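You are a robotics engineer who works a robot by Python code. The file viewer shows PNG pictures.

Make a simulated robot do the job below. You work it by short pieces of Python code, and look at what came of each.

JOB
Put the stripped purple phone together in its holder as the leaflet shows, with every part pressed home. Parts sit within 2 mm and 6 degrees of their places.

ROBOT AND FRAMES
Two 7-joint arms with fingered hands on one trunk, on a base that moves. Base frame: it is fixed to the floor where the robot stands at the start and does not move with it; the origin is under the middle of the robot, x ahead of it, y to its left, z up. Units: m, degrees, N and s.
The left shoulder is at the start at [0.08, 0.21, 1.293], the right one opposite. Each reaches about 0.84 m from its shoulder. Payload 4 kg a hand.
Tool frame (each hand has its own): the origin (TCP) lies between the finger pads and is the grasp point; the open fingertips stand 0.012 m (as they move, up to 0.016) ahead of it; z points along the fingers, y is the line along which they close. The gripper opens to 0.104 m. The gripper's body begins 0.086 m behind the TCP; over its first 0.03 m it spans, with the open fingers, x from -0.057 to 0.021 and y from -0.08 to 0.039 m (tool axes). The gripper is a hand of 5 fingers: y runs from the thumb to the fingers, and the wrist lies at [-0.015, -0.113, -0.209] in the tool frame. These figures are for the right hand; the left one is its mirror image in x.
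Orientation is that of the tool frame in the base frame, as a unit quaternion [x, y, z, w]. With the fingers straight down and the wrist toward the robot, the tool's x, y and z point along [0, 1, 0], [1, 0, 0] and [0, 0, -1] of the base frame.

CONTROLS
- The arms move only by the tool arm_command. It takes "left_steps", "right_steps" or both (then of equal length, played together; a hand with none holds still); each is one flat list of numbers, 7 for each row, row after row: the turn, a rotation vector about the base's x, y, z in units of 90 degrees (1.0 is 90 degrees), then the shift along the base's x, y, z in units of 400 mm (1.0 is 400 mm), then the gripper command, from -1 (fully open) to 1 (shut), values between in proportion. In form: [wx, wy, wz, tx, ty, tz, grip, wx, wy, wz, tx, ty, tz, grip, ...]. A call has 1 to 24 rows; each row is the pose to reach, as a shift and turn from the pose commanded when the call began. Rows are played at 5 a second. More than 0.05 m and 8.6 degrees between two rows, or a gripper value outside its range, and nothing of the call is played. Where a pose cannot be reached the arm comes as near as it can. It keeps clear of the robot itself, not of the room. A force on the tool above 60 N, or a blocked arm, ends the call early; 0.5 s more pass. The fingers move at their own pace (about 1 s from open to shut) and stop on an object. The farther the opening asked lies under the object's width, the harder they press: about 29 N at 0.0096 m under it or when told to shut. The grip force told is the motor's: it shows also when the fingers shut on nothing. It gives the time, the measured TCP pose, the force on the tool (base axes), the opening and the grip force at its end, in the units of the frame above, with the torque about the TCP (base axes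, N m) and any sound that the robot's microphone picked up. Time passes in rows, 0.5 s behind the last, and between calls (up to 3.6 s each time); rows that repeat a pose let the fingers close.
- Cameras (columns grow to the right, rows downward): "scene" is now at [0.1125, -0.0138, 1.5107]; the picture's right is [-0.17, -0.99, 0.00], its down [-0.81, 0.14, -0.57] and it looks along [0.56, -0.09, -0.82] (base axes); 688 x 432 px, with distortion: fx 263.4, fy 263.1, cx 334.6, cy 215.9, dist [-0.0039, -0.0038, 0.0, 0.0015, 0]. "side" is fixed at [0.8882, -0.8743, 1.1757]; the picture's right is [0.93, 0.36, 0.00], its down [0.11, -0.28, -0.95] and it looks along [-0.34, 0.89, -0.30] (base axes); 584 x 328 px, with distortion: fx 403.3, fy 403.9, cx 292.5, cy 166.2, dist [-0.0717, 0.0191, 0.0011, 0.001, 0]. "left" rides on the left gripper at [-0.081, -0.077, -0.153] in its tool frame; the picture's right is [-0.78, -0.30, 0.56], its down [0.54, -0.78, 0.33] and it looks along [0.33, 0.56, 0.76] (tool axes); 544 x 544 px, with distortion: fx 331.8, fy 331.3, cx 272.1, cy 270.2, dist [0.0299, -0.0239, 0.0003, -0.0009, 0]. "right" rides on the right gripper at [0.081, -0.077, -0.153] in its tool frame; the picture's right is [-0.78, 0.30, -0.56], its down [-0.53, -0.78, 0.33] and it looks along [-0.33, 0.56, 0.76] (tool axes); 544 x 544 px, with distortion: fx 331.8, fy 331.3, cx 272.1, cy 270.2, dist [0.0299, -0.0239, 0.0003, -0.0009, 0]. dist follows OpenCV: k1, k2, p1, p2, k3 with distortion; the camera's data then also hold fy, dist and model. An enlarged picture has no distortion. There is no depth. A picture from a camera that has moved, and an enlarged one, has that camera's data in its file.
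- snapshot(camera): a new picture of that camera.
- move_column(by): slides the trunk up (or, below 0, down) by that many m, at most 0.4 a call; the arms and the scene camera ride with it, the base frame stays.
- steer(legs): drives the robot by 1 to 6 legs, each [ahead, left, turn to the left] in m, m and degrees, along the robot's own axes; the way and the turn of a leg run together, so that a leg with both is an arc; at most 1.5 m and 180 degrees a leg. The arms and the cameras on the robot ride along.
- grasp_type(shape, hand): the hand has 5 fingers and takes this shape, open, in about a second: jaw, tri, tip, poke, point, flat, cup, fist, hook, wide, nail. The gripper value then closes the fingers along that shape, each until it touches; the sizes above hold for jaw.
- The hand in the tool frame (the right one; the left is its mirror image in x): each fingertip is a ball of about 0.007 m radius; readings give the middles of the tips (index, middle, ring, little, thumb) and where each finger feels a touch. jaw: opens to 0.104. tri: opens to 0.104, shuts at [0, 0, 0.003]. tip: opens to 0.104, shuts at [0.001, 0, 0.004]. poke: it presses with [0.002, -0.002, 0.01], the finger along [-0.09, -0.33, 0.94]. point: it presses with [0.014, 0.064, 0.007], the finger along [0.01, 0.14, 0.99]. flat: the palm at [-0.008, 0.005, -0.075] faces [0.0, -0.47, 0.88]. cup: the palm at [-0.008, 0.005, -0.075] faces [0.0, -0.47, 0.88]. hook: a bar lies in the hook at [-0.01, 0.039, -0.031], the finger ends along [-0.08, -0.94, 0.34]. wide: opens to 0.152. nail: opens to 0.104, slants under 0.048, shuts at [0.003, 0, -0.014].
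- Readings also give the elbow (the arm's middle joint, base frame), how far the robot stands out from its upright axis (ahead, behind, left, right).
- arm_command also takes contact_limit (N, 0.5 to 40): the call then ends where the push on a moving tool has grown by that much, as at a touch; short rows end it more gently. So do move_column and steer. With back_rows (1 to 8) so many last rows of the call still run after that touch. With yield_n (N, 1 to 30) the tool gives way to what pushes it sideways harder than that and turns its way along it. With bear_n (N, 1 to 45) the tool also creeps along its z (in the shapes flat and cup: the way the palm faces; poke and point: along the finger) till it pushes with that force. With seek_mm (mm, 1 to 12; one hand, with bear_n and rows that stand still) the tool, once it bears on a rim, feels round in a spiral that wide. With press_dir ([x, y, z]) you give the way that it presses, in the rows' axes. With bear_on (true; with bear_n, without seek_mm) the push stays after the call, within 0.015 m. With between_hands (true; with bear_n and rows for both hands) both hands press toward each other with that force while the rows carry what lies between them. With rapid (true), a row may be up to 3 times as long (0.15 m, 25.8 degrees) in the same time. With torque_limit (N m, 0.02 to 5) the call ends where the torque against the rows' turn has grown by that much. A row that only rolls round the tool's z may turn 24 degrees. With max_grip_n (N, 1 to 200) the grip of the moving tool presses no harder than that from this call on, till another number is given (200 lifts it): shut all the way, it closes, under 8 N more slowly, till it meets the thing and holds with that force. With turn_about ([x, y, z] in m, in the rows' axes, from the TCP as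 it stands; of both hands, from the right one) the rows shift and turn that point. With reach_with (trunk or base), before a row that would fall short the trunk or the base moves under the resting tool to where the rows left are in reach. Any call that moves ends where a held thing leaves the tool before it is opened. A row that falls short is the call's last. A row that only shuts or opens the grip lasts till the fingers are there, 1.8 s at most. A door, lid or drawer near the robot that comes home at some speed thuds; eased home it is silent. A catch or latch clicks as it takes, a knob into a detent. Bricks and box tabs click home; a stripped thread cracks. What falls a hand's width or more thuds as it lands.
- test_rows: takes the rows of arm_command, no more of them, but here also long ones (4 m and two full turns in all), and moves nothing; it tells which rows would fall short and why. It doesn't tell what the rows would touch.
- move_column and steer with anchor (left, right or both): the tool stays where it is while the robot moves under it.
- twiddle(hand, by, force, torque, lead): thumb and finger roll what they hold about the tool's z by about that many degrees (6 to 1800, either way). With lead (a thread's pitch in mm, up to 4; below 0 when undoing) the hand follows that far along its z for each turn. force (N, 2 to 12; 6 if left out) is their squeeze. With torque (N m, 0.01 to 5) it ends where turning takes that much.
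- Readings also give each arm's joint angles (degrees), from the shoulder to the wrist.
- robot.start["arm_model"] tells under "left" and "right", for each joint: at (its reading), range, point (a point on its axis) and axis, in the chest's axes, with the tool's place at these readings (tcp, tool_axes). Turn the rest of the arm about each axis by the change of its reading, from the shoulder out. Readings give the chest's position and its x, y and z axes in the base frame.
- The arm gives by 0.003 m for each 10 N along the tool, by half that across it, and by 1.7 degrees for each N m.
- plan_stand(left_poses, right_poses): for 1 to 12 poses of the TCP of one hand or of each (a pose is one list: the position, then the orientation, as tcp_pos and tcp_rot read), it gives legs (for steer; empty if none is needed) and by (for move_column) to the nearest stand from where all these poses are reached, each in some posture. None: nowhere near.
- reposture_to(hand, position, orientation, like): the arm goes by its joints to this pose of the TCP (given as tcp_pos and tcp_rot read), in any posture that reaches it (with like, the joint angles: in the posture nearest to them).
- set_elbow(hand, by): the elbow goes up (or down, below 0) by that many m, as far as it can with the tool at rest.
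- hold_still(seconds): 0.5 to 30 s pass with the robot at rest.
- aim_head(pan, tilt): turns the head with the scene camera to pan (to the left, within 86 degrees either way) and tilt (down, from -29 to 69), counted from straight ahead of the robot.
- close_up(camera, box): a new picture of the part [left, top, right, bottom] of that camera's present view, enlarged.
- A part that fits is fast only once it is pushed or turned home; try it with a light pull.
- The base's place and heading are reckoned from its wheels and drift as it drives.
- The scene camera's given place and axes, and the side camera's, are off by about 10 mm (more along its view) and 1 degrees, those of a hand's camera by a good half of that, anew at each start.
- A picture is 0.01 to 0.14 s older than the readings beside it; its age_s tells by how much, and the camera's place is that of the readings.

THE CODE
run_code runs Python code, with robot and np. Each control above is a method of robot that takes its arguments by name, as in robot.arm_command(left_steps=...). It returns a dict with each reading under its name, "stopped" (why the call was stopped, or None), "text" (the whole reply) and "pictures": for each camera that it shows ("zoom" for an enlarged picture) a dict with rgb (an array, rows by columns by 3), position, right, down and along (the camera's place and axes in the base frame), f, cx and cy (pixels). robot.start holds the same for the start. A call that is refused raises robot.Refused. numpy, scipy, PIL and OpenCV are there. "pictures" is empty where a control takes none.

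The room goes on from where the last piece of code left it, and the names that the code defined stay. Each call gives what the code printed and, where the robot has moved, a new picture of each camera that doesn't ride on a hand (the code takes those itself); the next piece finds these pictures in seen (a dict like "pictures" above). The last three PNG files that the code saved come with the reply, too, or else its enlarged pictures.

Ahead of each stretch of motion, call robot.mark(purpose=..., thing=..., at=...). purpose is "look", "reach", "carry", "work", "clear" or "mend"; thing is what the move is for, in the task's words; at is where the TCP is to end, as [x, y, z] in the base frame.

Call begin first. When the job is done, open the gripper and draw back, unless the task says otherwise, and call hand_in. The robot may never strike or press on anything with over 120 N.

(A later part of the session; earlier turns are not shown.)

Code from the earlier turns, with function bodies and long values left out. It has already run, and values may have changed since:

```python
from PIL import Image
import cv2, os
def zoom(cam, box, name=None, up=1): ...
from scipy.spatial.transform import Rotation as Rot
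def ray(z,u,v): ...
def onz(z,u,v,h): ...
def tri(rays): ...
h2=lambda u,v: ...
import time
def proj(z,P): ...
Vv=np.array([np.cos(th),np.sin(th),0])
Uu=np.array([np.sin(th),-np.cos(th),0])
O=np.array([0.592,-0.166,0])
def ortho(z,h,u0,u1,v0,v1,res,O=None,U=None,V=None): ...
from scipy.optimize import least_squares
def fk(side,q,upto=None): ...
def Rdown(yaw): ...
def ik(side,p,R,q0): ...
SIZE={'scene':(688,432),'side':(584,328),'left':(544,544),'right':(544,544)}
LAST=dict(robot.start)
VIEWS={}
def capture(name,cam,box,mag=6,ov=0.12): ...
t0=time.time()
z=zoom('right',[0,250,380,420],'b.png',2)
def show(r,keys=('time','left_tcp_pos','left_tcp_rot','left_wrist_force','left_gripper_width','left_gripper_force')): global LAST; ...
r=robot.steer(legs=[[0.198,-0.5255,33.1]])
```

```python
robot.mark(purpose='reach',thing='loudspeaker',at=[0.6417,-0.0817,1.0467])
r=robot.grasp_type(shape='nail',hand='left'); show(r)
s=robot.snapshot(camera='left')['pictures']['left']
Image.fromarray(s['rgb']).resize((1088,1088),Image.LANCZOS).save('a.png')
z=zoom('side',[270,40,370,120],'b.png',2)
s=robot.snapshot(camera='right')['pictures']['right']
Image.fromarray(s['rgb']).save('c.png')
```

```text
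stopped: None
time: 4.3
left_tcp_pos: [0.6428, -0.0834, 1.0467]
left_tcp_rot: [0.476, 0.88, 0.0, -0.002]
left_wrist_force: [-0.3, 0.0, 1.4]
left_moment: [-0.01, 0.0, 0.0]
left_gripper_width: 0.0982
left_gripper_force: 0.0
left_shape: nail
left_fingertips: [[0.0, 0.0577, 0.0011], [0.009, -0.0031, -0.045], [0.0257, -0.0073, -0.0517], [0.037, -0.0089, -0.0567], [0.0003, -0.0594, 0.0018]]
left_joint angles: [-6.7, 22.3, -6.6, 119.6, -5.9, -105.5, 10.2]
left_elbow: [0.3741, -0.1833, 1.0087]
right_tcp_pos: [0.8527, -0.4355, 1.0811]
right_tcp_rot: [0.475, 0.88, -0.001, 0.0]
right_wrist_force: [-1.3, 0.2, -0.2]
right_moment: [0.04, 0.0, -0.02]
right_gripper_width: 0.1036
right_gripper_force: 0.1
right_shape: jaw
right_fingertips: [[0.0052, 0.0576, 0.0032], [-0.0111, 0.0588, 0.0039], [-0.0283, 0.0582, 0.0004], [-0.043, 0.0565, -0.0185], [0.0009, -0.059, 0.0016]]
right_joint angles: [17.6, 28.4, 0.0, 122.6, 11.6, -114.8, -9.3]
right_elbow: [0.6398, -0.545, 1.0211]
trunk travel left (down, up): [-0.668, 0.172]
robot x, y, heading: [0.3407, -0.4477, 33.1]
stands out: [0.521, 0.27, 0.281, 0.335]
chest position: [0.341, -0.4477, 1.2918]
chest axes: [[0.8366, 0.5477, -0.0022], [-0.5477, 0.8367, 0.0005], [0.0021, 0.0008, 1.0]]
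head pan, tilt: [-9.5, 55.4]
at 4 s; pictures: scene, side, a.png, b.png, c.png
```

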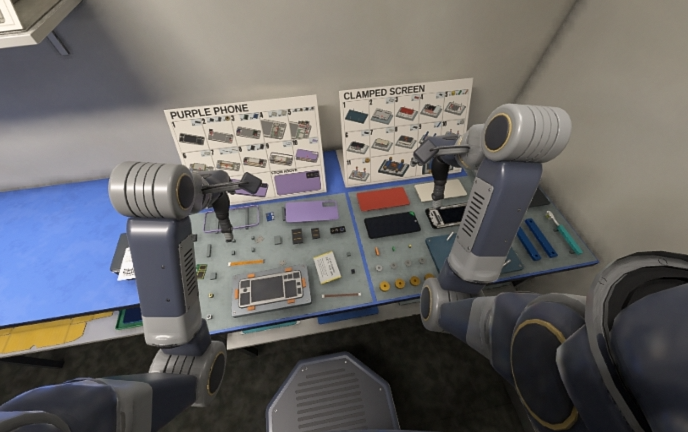

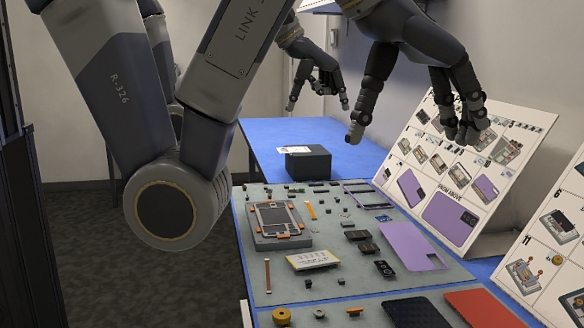

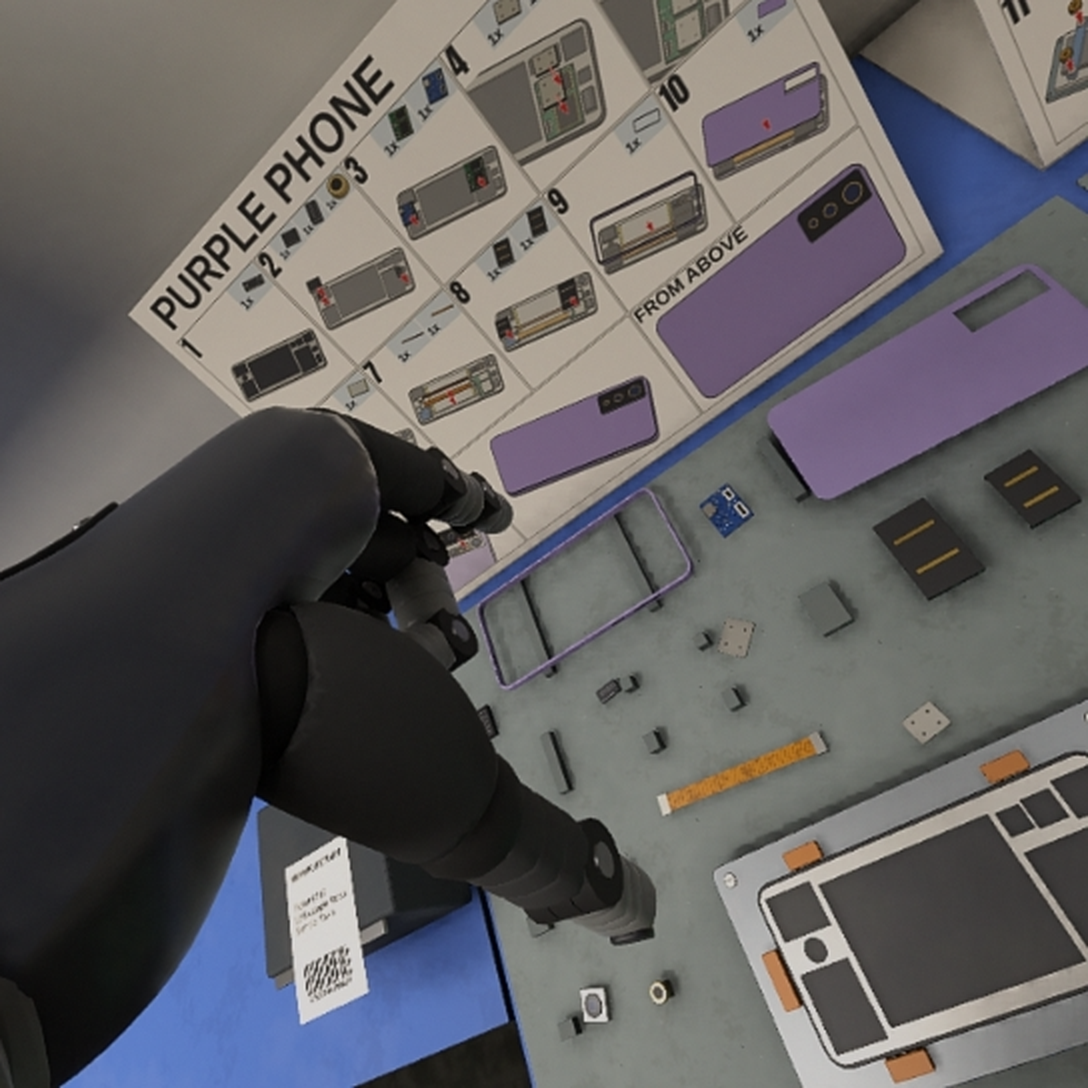

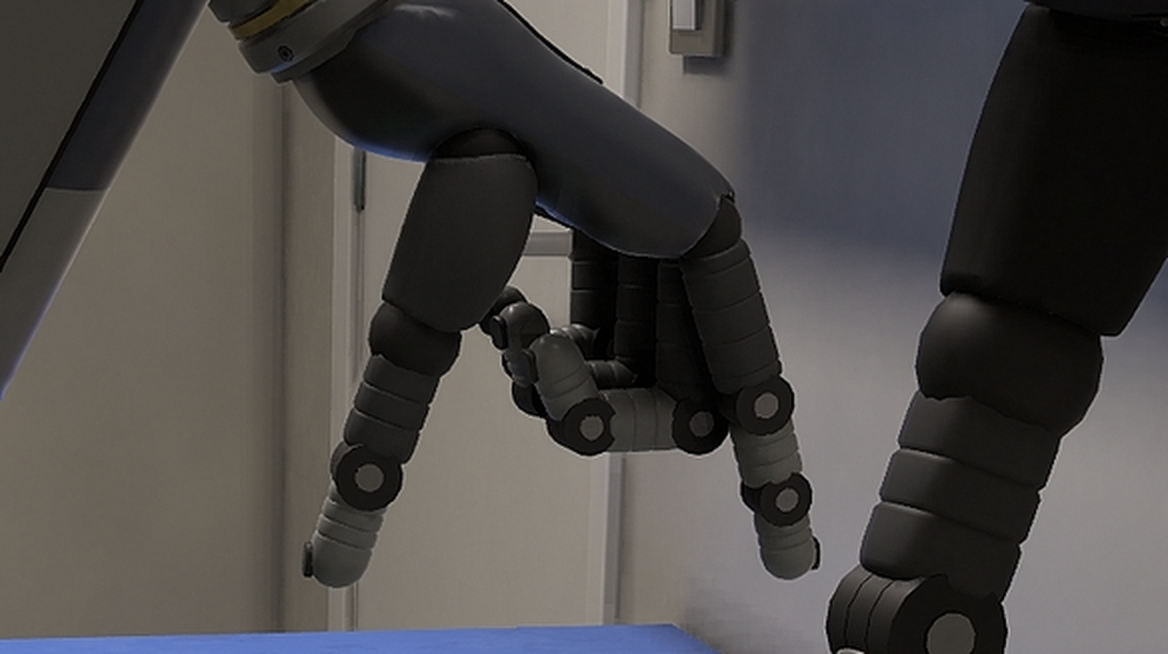

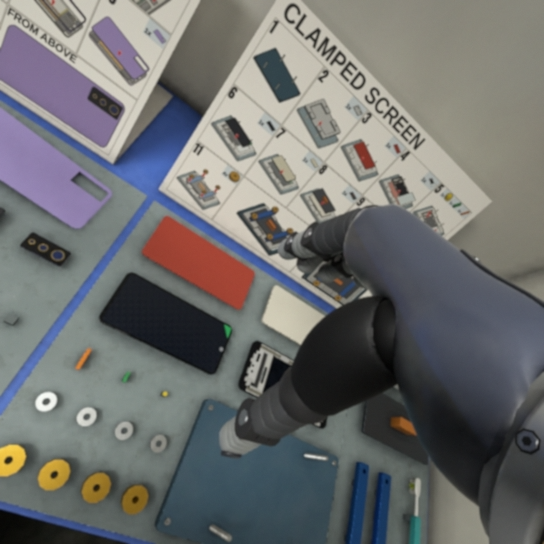

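```python
capture('a_scene','scene',[190,195,370,335])
capture('a_left','left',[230,130,544,544])
z=zoom('left',[125,75,215,165],'a.png',2)
z=zoom('left',[200,135,300,235],'b.png',2)
z=zoom('left',[225,0,375,150],'c.png',2)
```

```text
at 4 s; pictures: a.png, b.png, c.png
```

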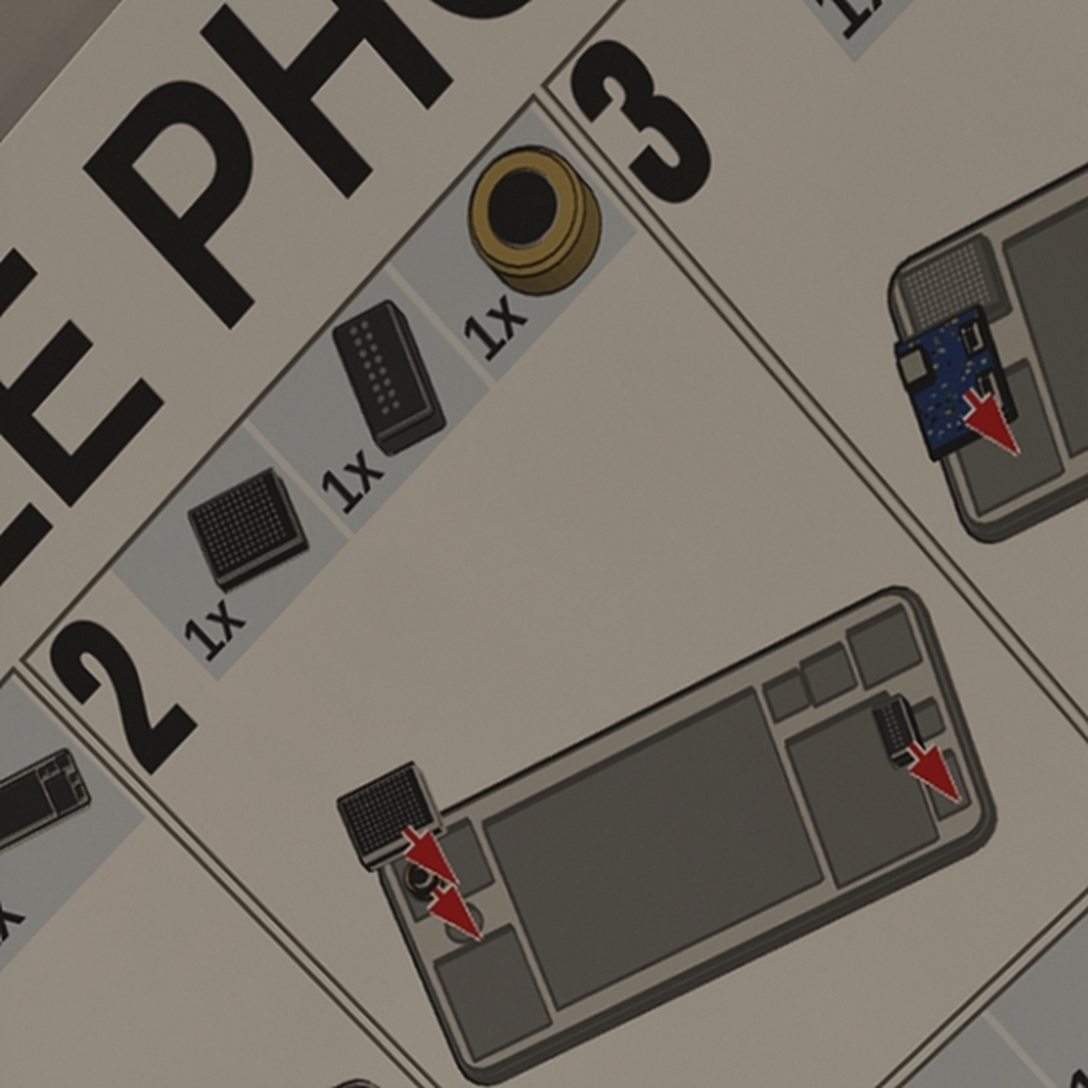

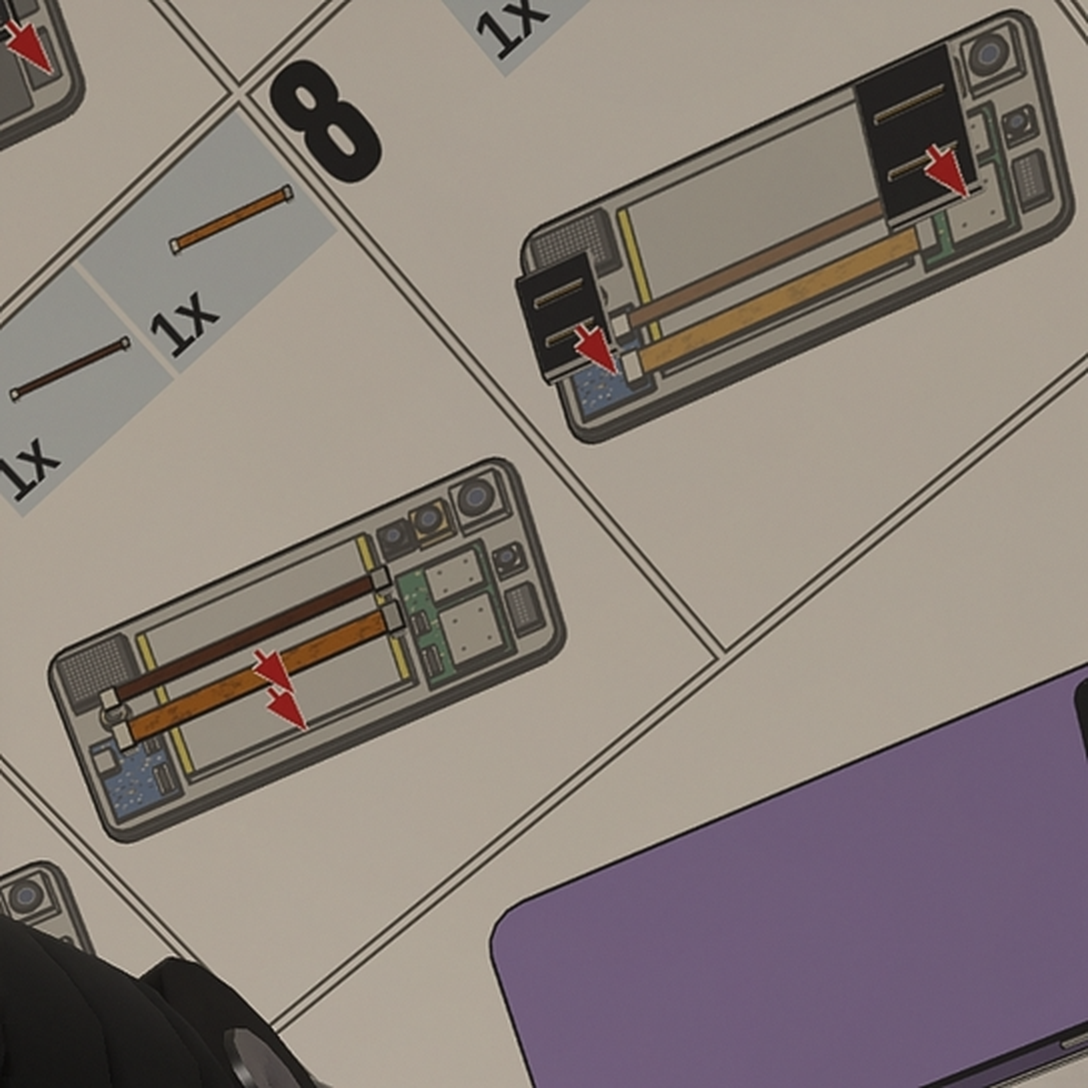

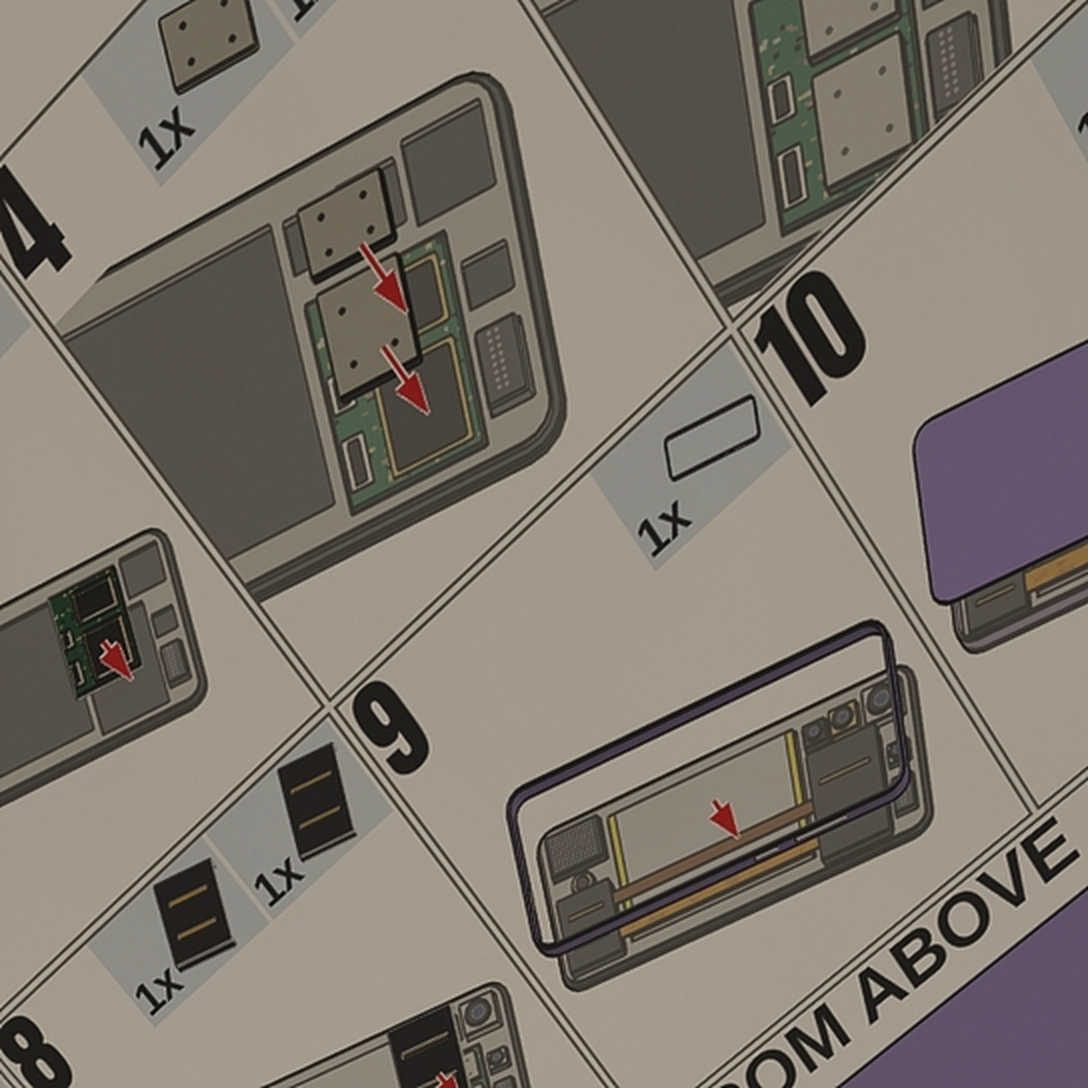

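```python
def setB(o,thdeg):
    global O,Uu,Vv,RB,THB
    THB=thdeg;t=np.radians(thdeg);O=np.array(o,float);Vv=np.array([np.cos(t),np.sin(t),0]);Uu=np.array([np.sin(t),-np.cos(t),0]);RB=np.array([Uu,Vv,[0,0,1.]]).T
setB([0.592,-0.166,0.81],33.1)
def toB(p): return (np.asarray(p,float)-O)@RB*1000
def frB(p): return np.asarray(p,float)/1000@RB.T+O
def nomB(v): return toB(v['p']),RB.T@v['R']
def poseof(v): return v['pose'] if 'pose' in v else nomB(v)
def ncoord(v,P,pose=None):
    p,R=pose if pose is not None else poseof(v)
    Q=(np.asarray(P,float)-p)@R
    return Q[...,:2]/Q[...,2:3]
def tile_choice(v,n):
    best=np.full(n.shape[:-1],-1e9);idx=np.zeros(n.shape[:-1],int)
    for i,t in enumerate(v['tiles']):
        H,W=t['rgb'].shape[:2]
        x=t['cx']+t['f']*n[...,0];y=t['cy']+t['f']*n[...,1]
        m=np.minimum(np.minimum(x,W-1-x),np.minimum(y,H-1-y))
        b=m>best;best[b]=m[b];idx[b]=i
    return idx,best
def sample(v,n,idx=None,best=None,interp=cv2.INTER_CUBIC):
    if idx is None: idx,best=tile_choice(v,n)
    out=np.zeros(n.shape[:-1]+(3,),np.float32)
    for i in np.unique(idx):
        t=v['tiles'][i]
        im=cv2.remap(t['rgb'].astype(np.float32),(t['cx']+t['f']*n[...,0]).astype(np.float32),(t['cy']+t['f']*n[...,1]).astype(np.float32),interp)
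        m=(idx==i)
        if best is not None: m=m&(best>=0)
        out[m]=im[m]
    return out
def orth(v,h,u0,u1,v0,v1,res,pose=None):
    us=np.arange(u0,u1,res);vs=np.arange(v1,v0,-res)
    P=np.stack(list(np.meshgrid(us,vs))+[np.full((len(vs),len(us)),h)],-1)
    return np.clip(sample(v,ncoord(v,P,pose)),0,255).astype(np.uint8)
def grid(im,u0,u1,v0,v1,res,step,lines=True):
    im=im.copy()
    for u in np.arange(np.ceil(u0/step)*step,u1,step):
        x=int(round((u-u0)/res));cv2.line(im,(x,0),(x,im.shape[0] if lines else 8),(255,255,0),1);cv2.putText(im,'%g'%u,(x+2,20),0,0.45,(255,255,0))
    for w in np.arange(np.ceil(v0/step)*step,v1,step):
        y=int(round((v1-w)/res));cv2.line(im,(0,y),(im.shape[1] if lines else 8,y),(255,255,0),1);cv2.putText(im,'%g'%w,(8,y-2),0,0.45,(255,255,0))
    return im
def save(im,name): Image.fromarray(im).save(name)
box=(-270,270,-80,330,0.4)
for nm,f in (('a_left','a.png'),('a_scene','b.png'),('p_side','c.png')):
    save(grid(orth(VIEWS[nm],0,*box),*box,50,False),f)
```

```text
at 4 s; pictures: a.png, b.png, c.png
```

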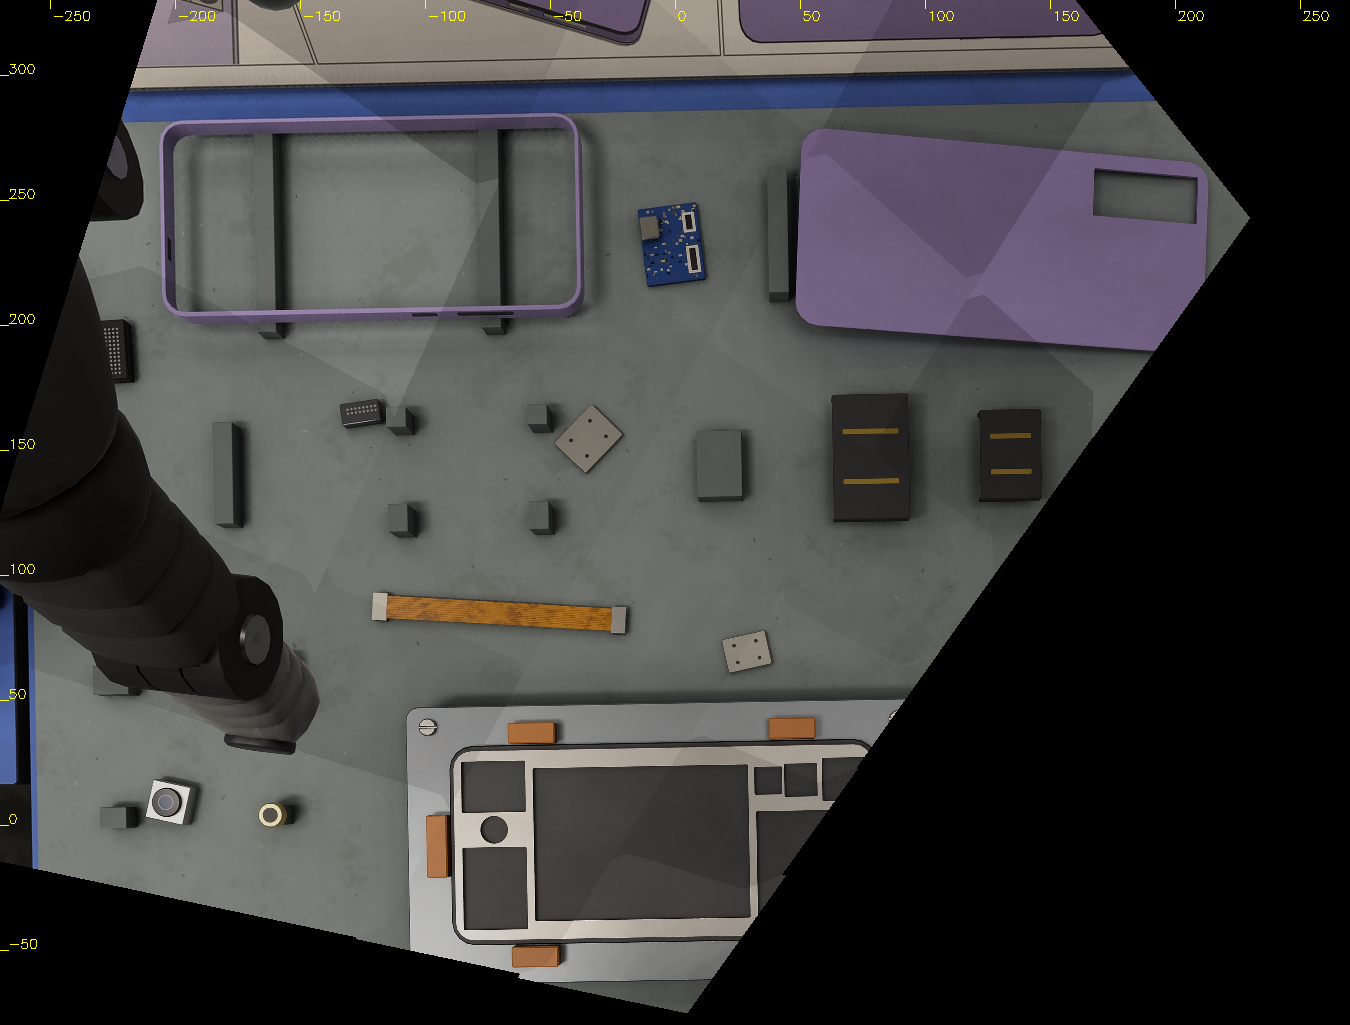

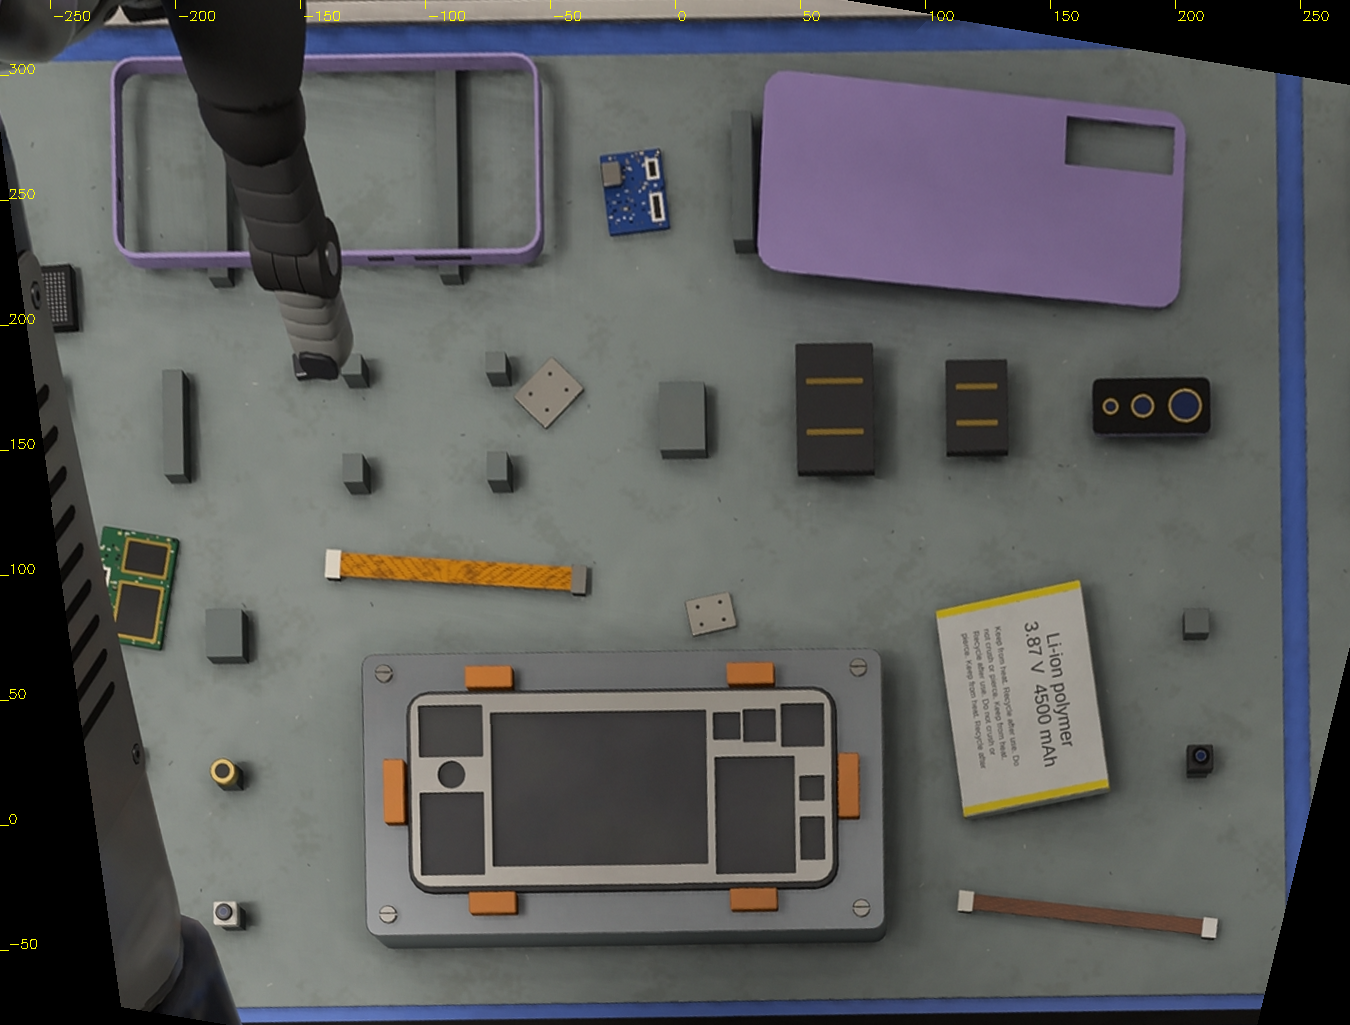

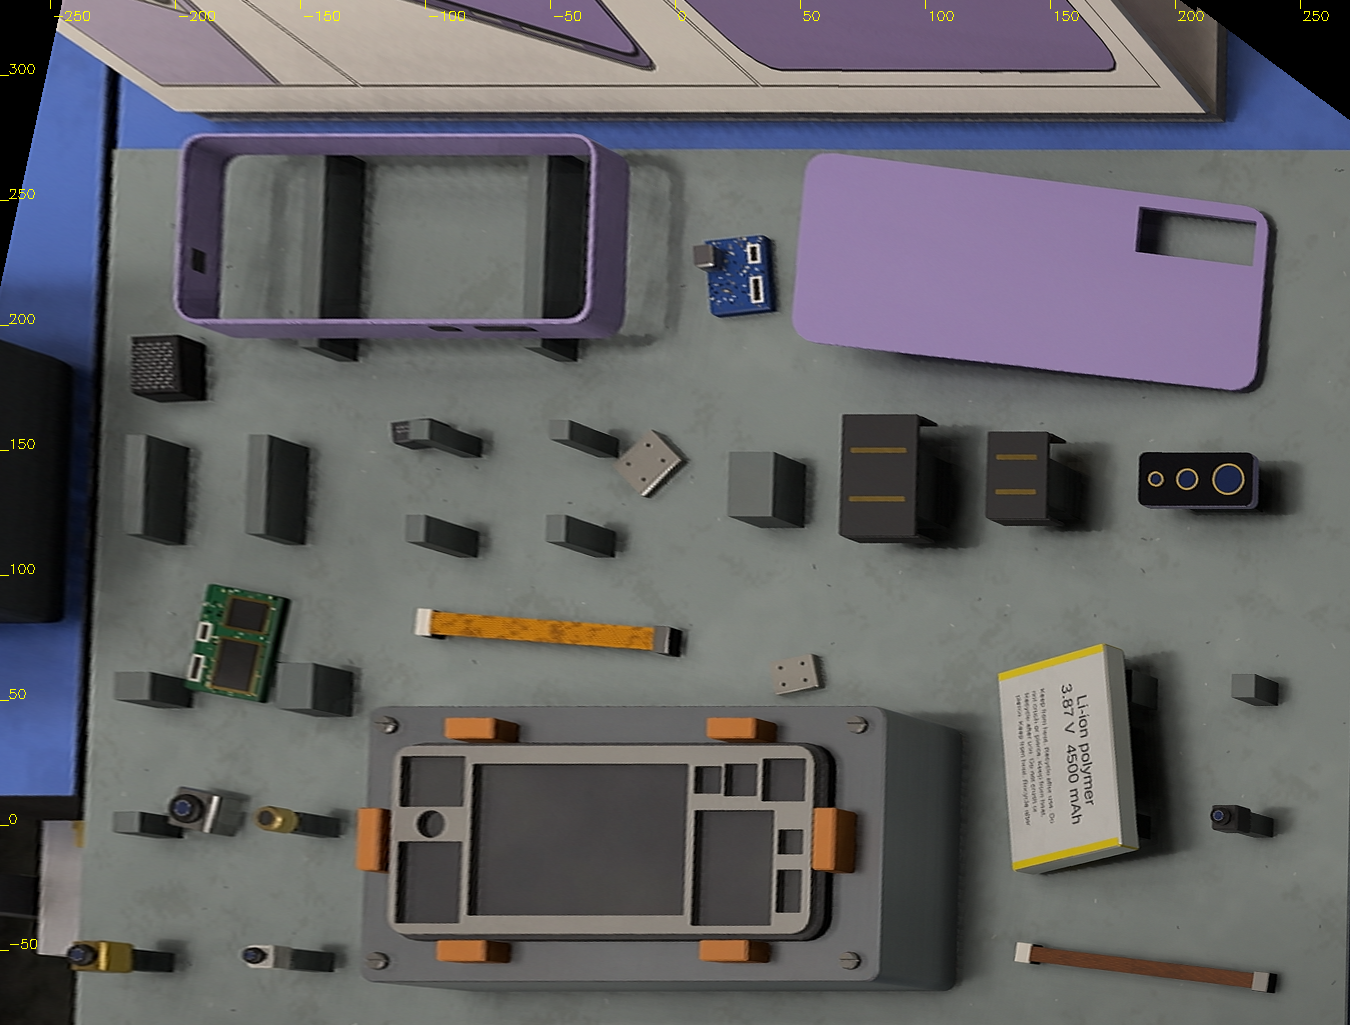

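```python
for nm,f in (('p_left','a.png'),('p_scene','b.png'),('p_right','c.png')):
    save(grid(orth(VIEWS[nm],0,*box),*box,50,False),f)
```

```text
at 4 s; pictures: a.png, b.png, c.png
```

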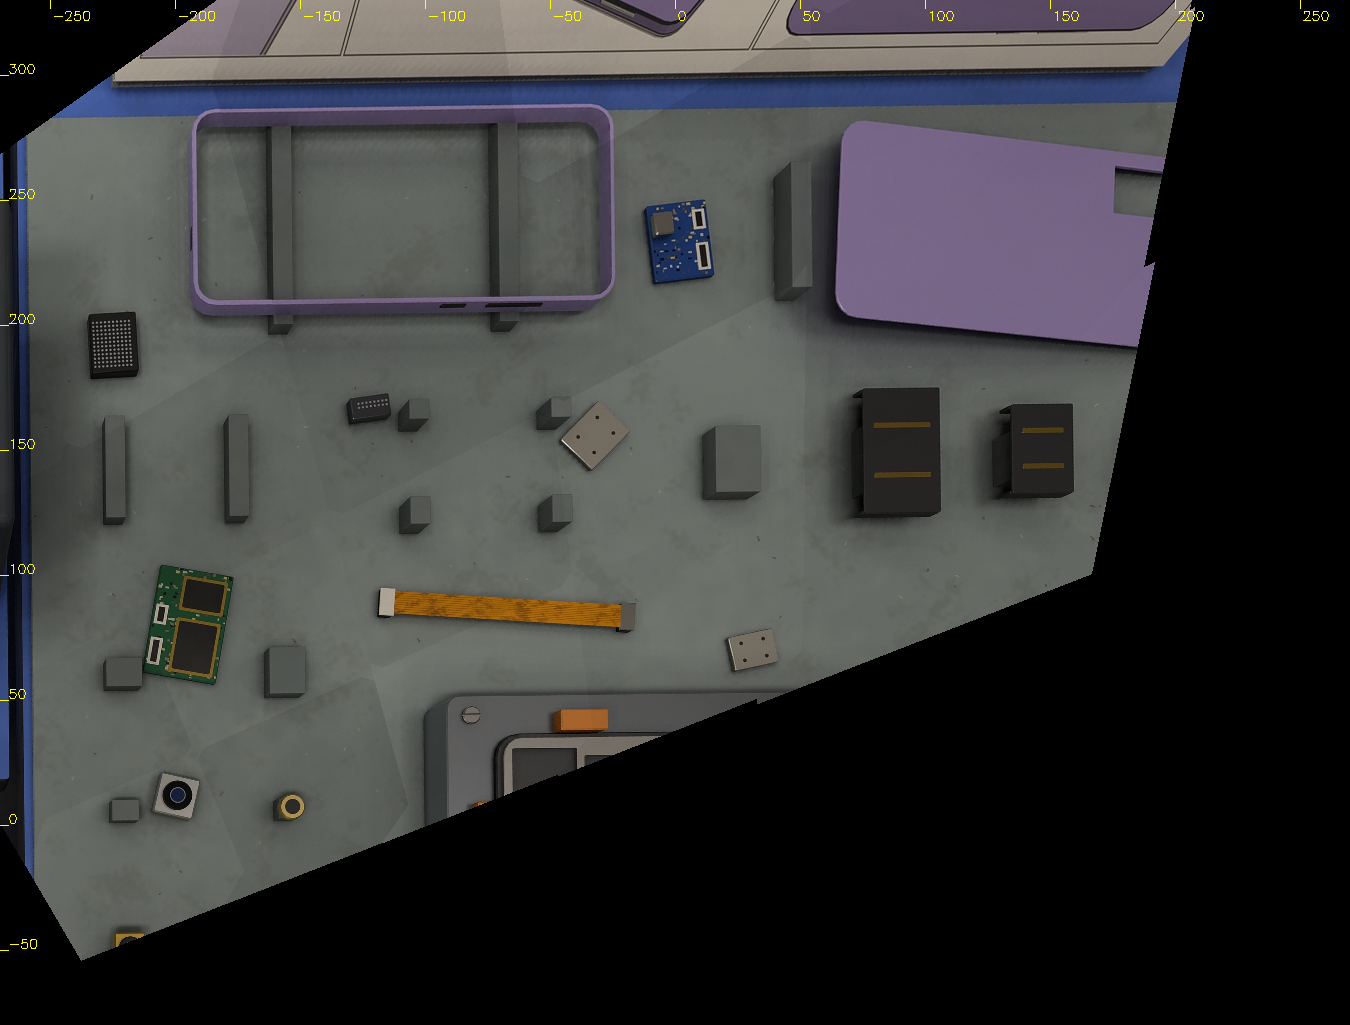

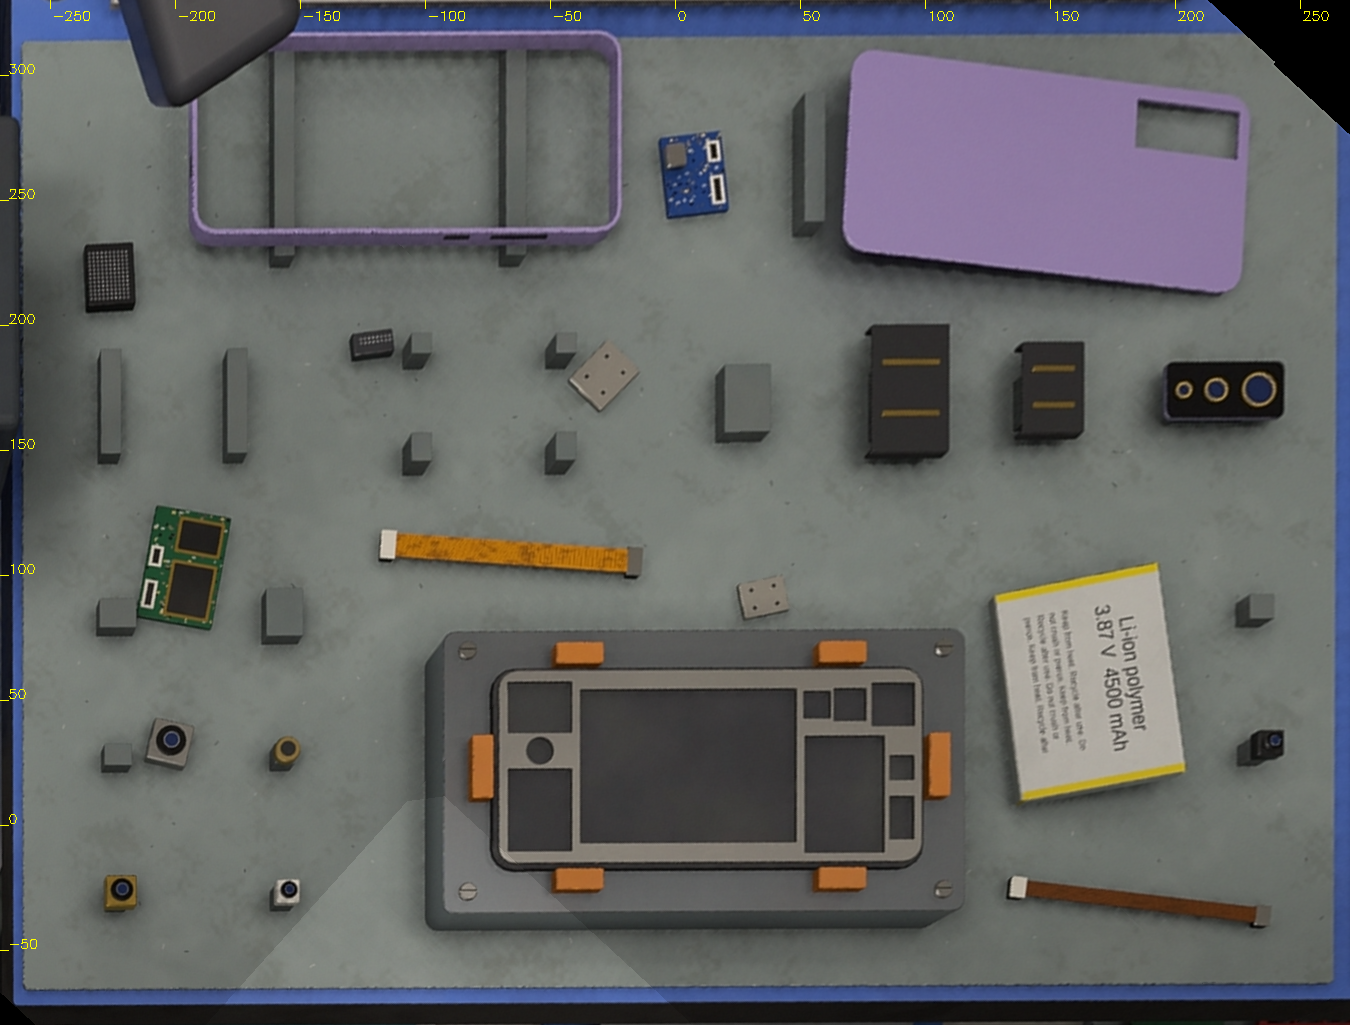

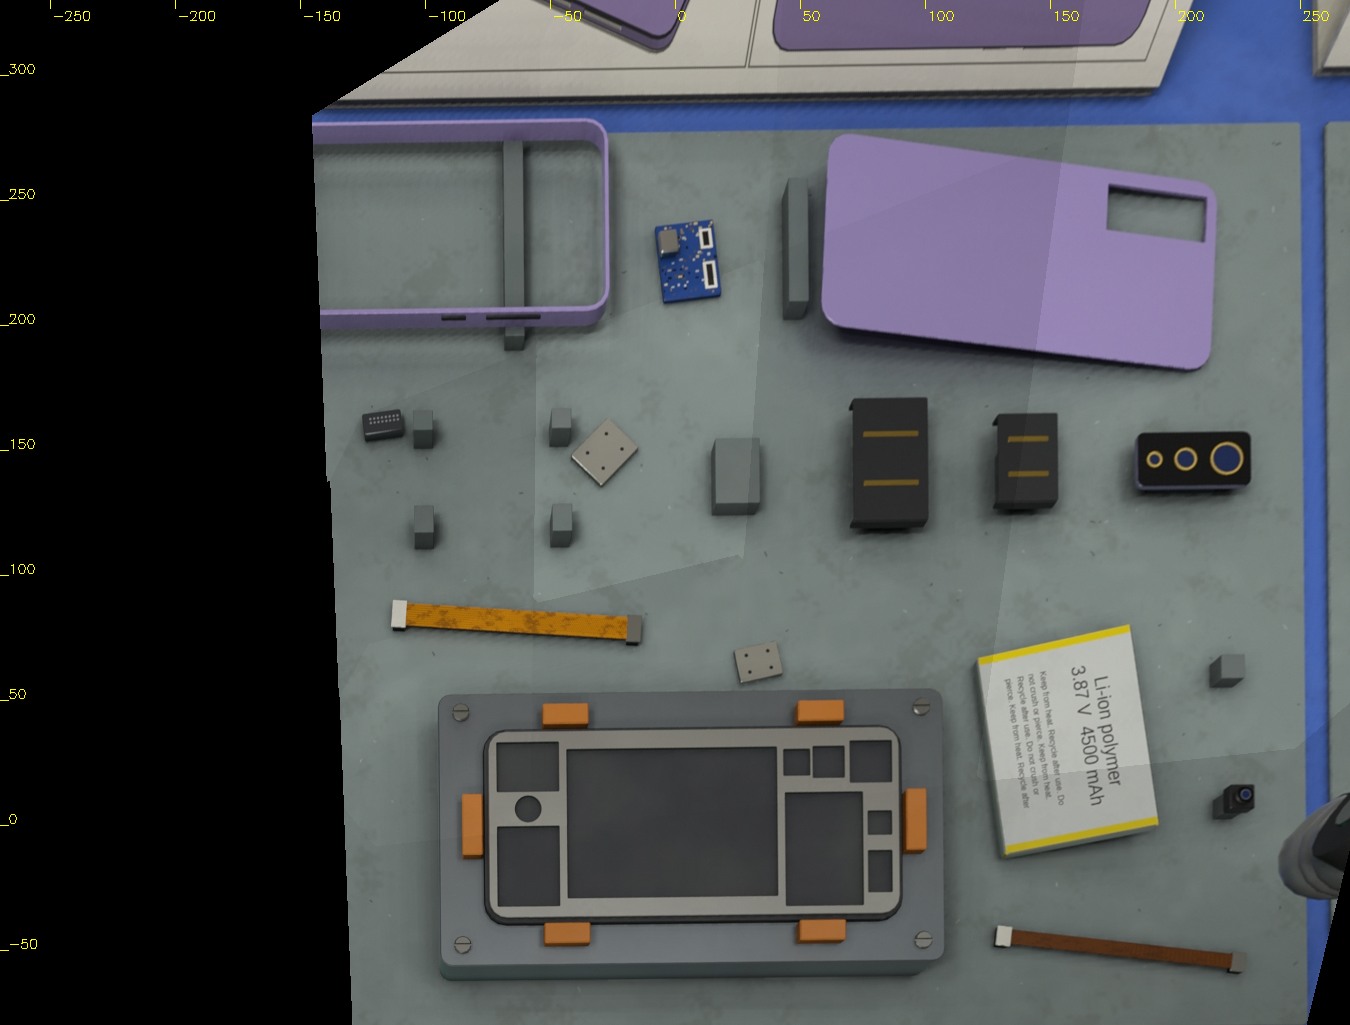

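```python
CL={'scrTL':dict(a_left=(428,727),a_scene=(383,673),p_side=(385,724),p_left=(471,715),p_scene=(467,651),p_right=(460,712)),
'scrTR':dict(a_scene=(857,667),p_side=(857,724),p_scene=(942,649),p_right=(921,707)),
'scrBL':dict(a_scene=(388,914),p_side=(377,960),p_scene=(468,891),p_right=(462,944)),
'scrBR':dict(a_scene=(861,907),p_side=(849,960),p_scene=(943,888),p_right=(923,939)),
'hole':dict(a_left=(494,829),a_scene=(451,774),p_side=(430,823),p_scene=(539,750),p_right=(528,809)),
'motor':dict(a_left=(270,815),a_scene=(223,771),p_side=(268,817),p_left=(292,806),p_scene=(287,748)),
'shS':dict(a_left=(747,651),a_scene=(710,614),p_side=(795,674),p_left=(753,649),p_scene=(763,597),p_right=(758,662)),
'shB':dict(a_left=(588.5,438.5),a_scene=(549,392),p_side=(649,462),p_left=(596,435),p_scene=(604.5,374.5),p_right=(605,451.5)),
'plug':dict(a_left=(379,606),a_scene=(333,563),p_side=(424,622),p_left=(387,602),p_scene=(388,544),p_right=(399,613)),
'subc':dict(a_left=(693.5,259),a_scene=(657,207),p_side=(756,289),p_left=(703.5,255.5),p_scene=(717,189),p_right=(710,274)),
'stripe':dict(a_left=(871,481),a_scene=(835,432),p_side=(876.5,498),p_left=(902.5,474.5),p_scene=(911,412.5),p_right=(891,482.5)),
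'lens':dict(a_scene=(1185,405),p_side=(1228,479),p_scene=(1259,389),p_right=(1226.5,458)),
'blk':dict(a_scene=(1201,756),p_side=(1220,816),p_scene=(1274,740),p_right=(1245,795)),
'main':dict(a_left=(165.5,802),p_side=(183,807),p_left=(177.5,795),p_scene=(171.5,739.5)),
'bh':dict(a_left=(1095,169),a_scene=(1067,116),p_side=(1140,207),p_left=(1115,166),p_scene=(1138,99),p_right=(1109,184))}
OBS=[]
for k,d in CL.items():
    for vn,(x,y) in d.items():
        OBS.append((k,vn,ncoord(VIEWS[vn],np.array([-270+0.4*x,330-0.4*y,0.]),nomB(VIEWS[vn]))))
CAMS=['left','right','scene','side']
def rv(w): return Rot.from_rotvec(np.radians(w)).as_matrix()
def corr(v,mount,odo=np.zeros(3),dv=np.zeros(6)):
    p,R=nomB(v)
    p=p+R@mount[:3];R=R@rv(mount[3:])
    if v['name'].startswith('p_') and v['cam']!='side':
        Q=rv([0,0,odo[2]]);p=Q@p+[odo[0],odo[1],0];R=Q@R
    return p+dv[:3],rv(dv[3:])@R
keys=list(CL)
SIG={'left':[3,3,4,.4,.4,.4],'right':[3,3,4,.4,.4,.4],'scene':[7,7,12,.8,.8,.8],'side':[7,7,12,.8,.8,.8]}
def res(x):
    M={c:x[6*i:6*i+6] for i,c in enumerate(CAMS)};odo=x[24:27];P=dict(zip(keys,x[27:].reshape(-1,3)))
    ps={n:corr(v,M[v['cam']],odo) for n,v in VIEWS.items()}
    r=[(ncoord(None,P[k],ps[vn])-n)*np.linalg.norm(P[k]-ps[vn][0])/0.3 for k,vn,n in OBS]
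    return np.r_[np.concatenate(r),np.concatenate([M[c]/SIG[c] for c in CAMS]),odo/[8,8,.6]]
x0=np.r_[np.zeros(27),np.concatenate([[-270+0.4*CL[k]['p_side'][0],330-0.4*CL[k]['p_side'][1],5] for k in keys])]
s=least_squares(res,x0)
print(np.sqrt(np.mean(s.fun[:2*len(OBS)]**2))*0.3)
MOUNT={c:s.x[6*i:6*i+6] for i,c in enumerate(CAMS)};ODO=s.x[24:27]
print(MOUNT,ODO)
cov=np.linalg.inv(s.jac.T@s.jac);sd=np.sqrt(np.diag(cov));print(sd[:30])
PT=dict(zip(keys,s.x[27:].reshape(-1,3)))
for k in keys: print(k,PT[k])
for v in VIEWS.values(): v['pose']=corr(v,MOUNT[v['cam']],ODO)
```

```text
0.16870302956327748
{'left': array([ 1.191 ,  0.6007,  3.0655,  0.1478, -0.1344,  0.3908]), 'right': array([ 0.6543, -1.5716, -7.3221, -0.2011, -0.1688,  0.2165]), 'scene': array([10.0778,  7.9395, 12.0362, -0.488 ,  0.1383, -0.129 ]), 'side': array([ 8.5774,  1.0337,  9.1847,  0.2302, -0.4092, -1.2735])} [-4.9962 -0.1273  0.4406]
[2.2998 2.1721 2.6506 0.1502 0.18   0.1858 2.2974 2.1141 2.486  0.1783 0.1484 0.2004 2.5488 2.212  4.4508 0.1049 0.1836 0.2034 3.221  3.8409 6.1705 0.1888
 0.2296 0.1929 4.1472 2.382  0.0455 3.5241 2.6142 4.8455]
scrTL [-96.1575  40.2121  11.4053]
scrTR [85.5537 42.7034 10.9724]
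scrBL [-94.9232 -51.4495  10.9894]
scrBR [ 86.9467 -48.9242  10.9976]
hole [-69.6299   0.7839  14.2625]
motor [-161.6519    6.5706    2.5948]
shS [26.7922 71.4105 -6.0612]
shB [-36.4277 157.6006  -5.6905]
plug [-120.8969   89.9649   -4.2209]
subc [  6.0828 229.1574  -4.602 ]
stripe [ 76.3828 136.4205   4.5249]
lens [212.1886 148.0093   2.3807]
blk [218.2825  11.4626   4.6734]
main [-205.6141   11.7745   -1.2743]
bh [166.5359 262.0239  -1.2231]
at 4 s; pictures: none, as the robot has not moved
```

```python
def rebase(o_mm,dth):
    o=frB(o_mm);Q=rv([0,0,dth]);o_mm=np.array(o_mm,float)
    for v in VIEWS.values():
        if 'pose' in v: v['pose']=(Q.T@(v['pose'][0]-o_mm),Q.T@v['pose'][1])
    setB(o,THB+dth)
rebase([-4.65,-4.36,-7.5],0.79)
print(O,THB)
box=(-105,105,-60,60,0.14)
save(grid(orth(VIEWS['p_right'],21.8,*box),*box,10,False),'a.png')
save(grid(orth(VIEWS['a_left'],21.8,*box),*box,10,False),'b.png')
box=(-260,260,-75,295,0.35)
save(grid(orth(VIEWS['p_scene'],7,*box),*box,50,False),'c.png')
```

```text
[ 0.5858 -0.1645  0.8025] 33.89
at 4 s; pictures: a.png, b.png, c.png
```

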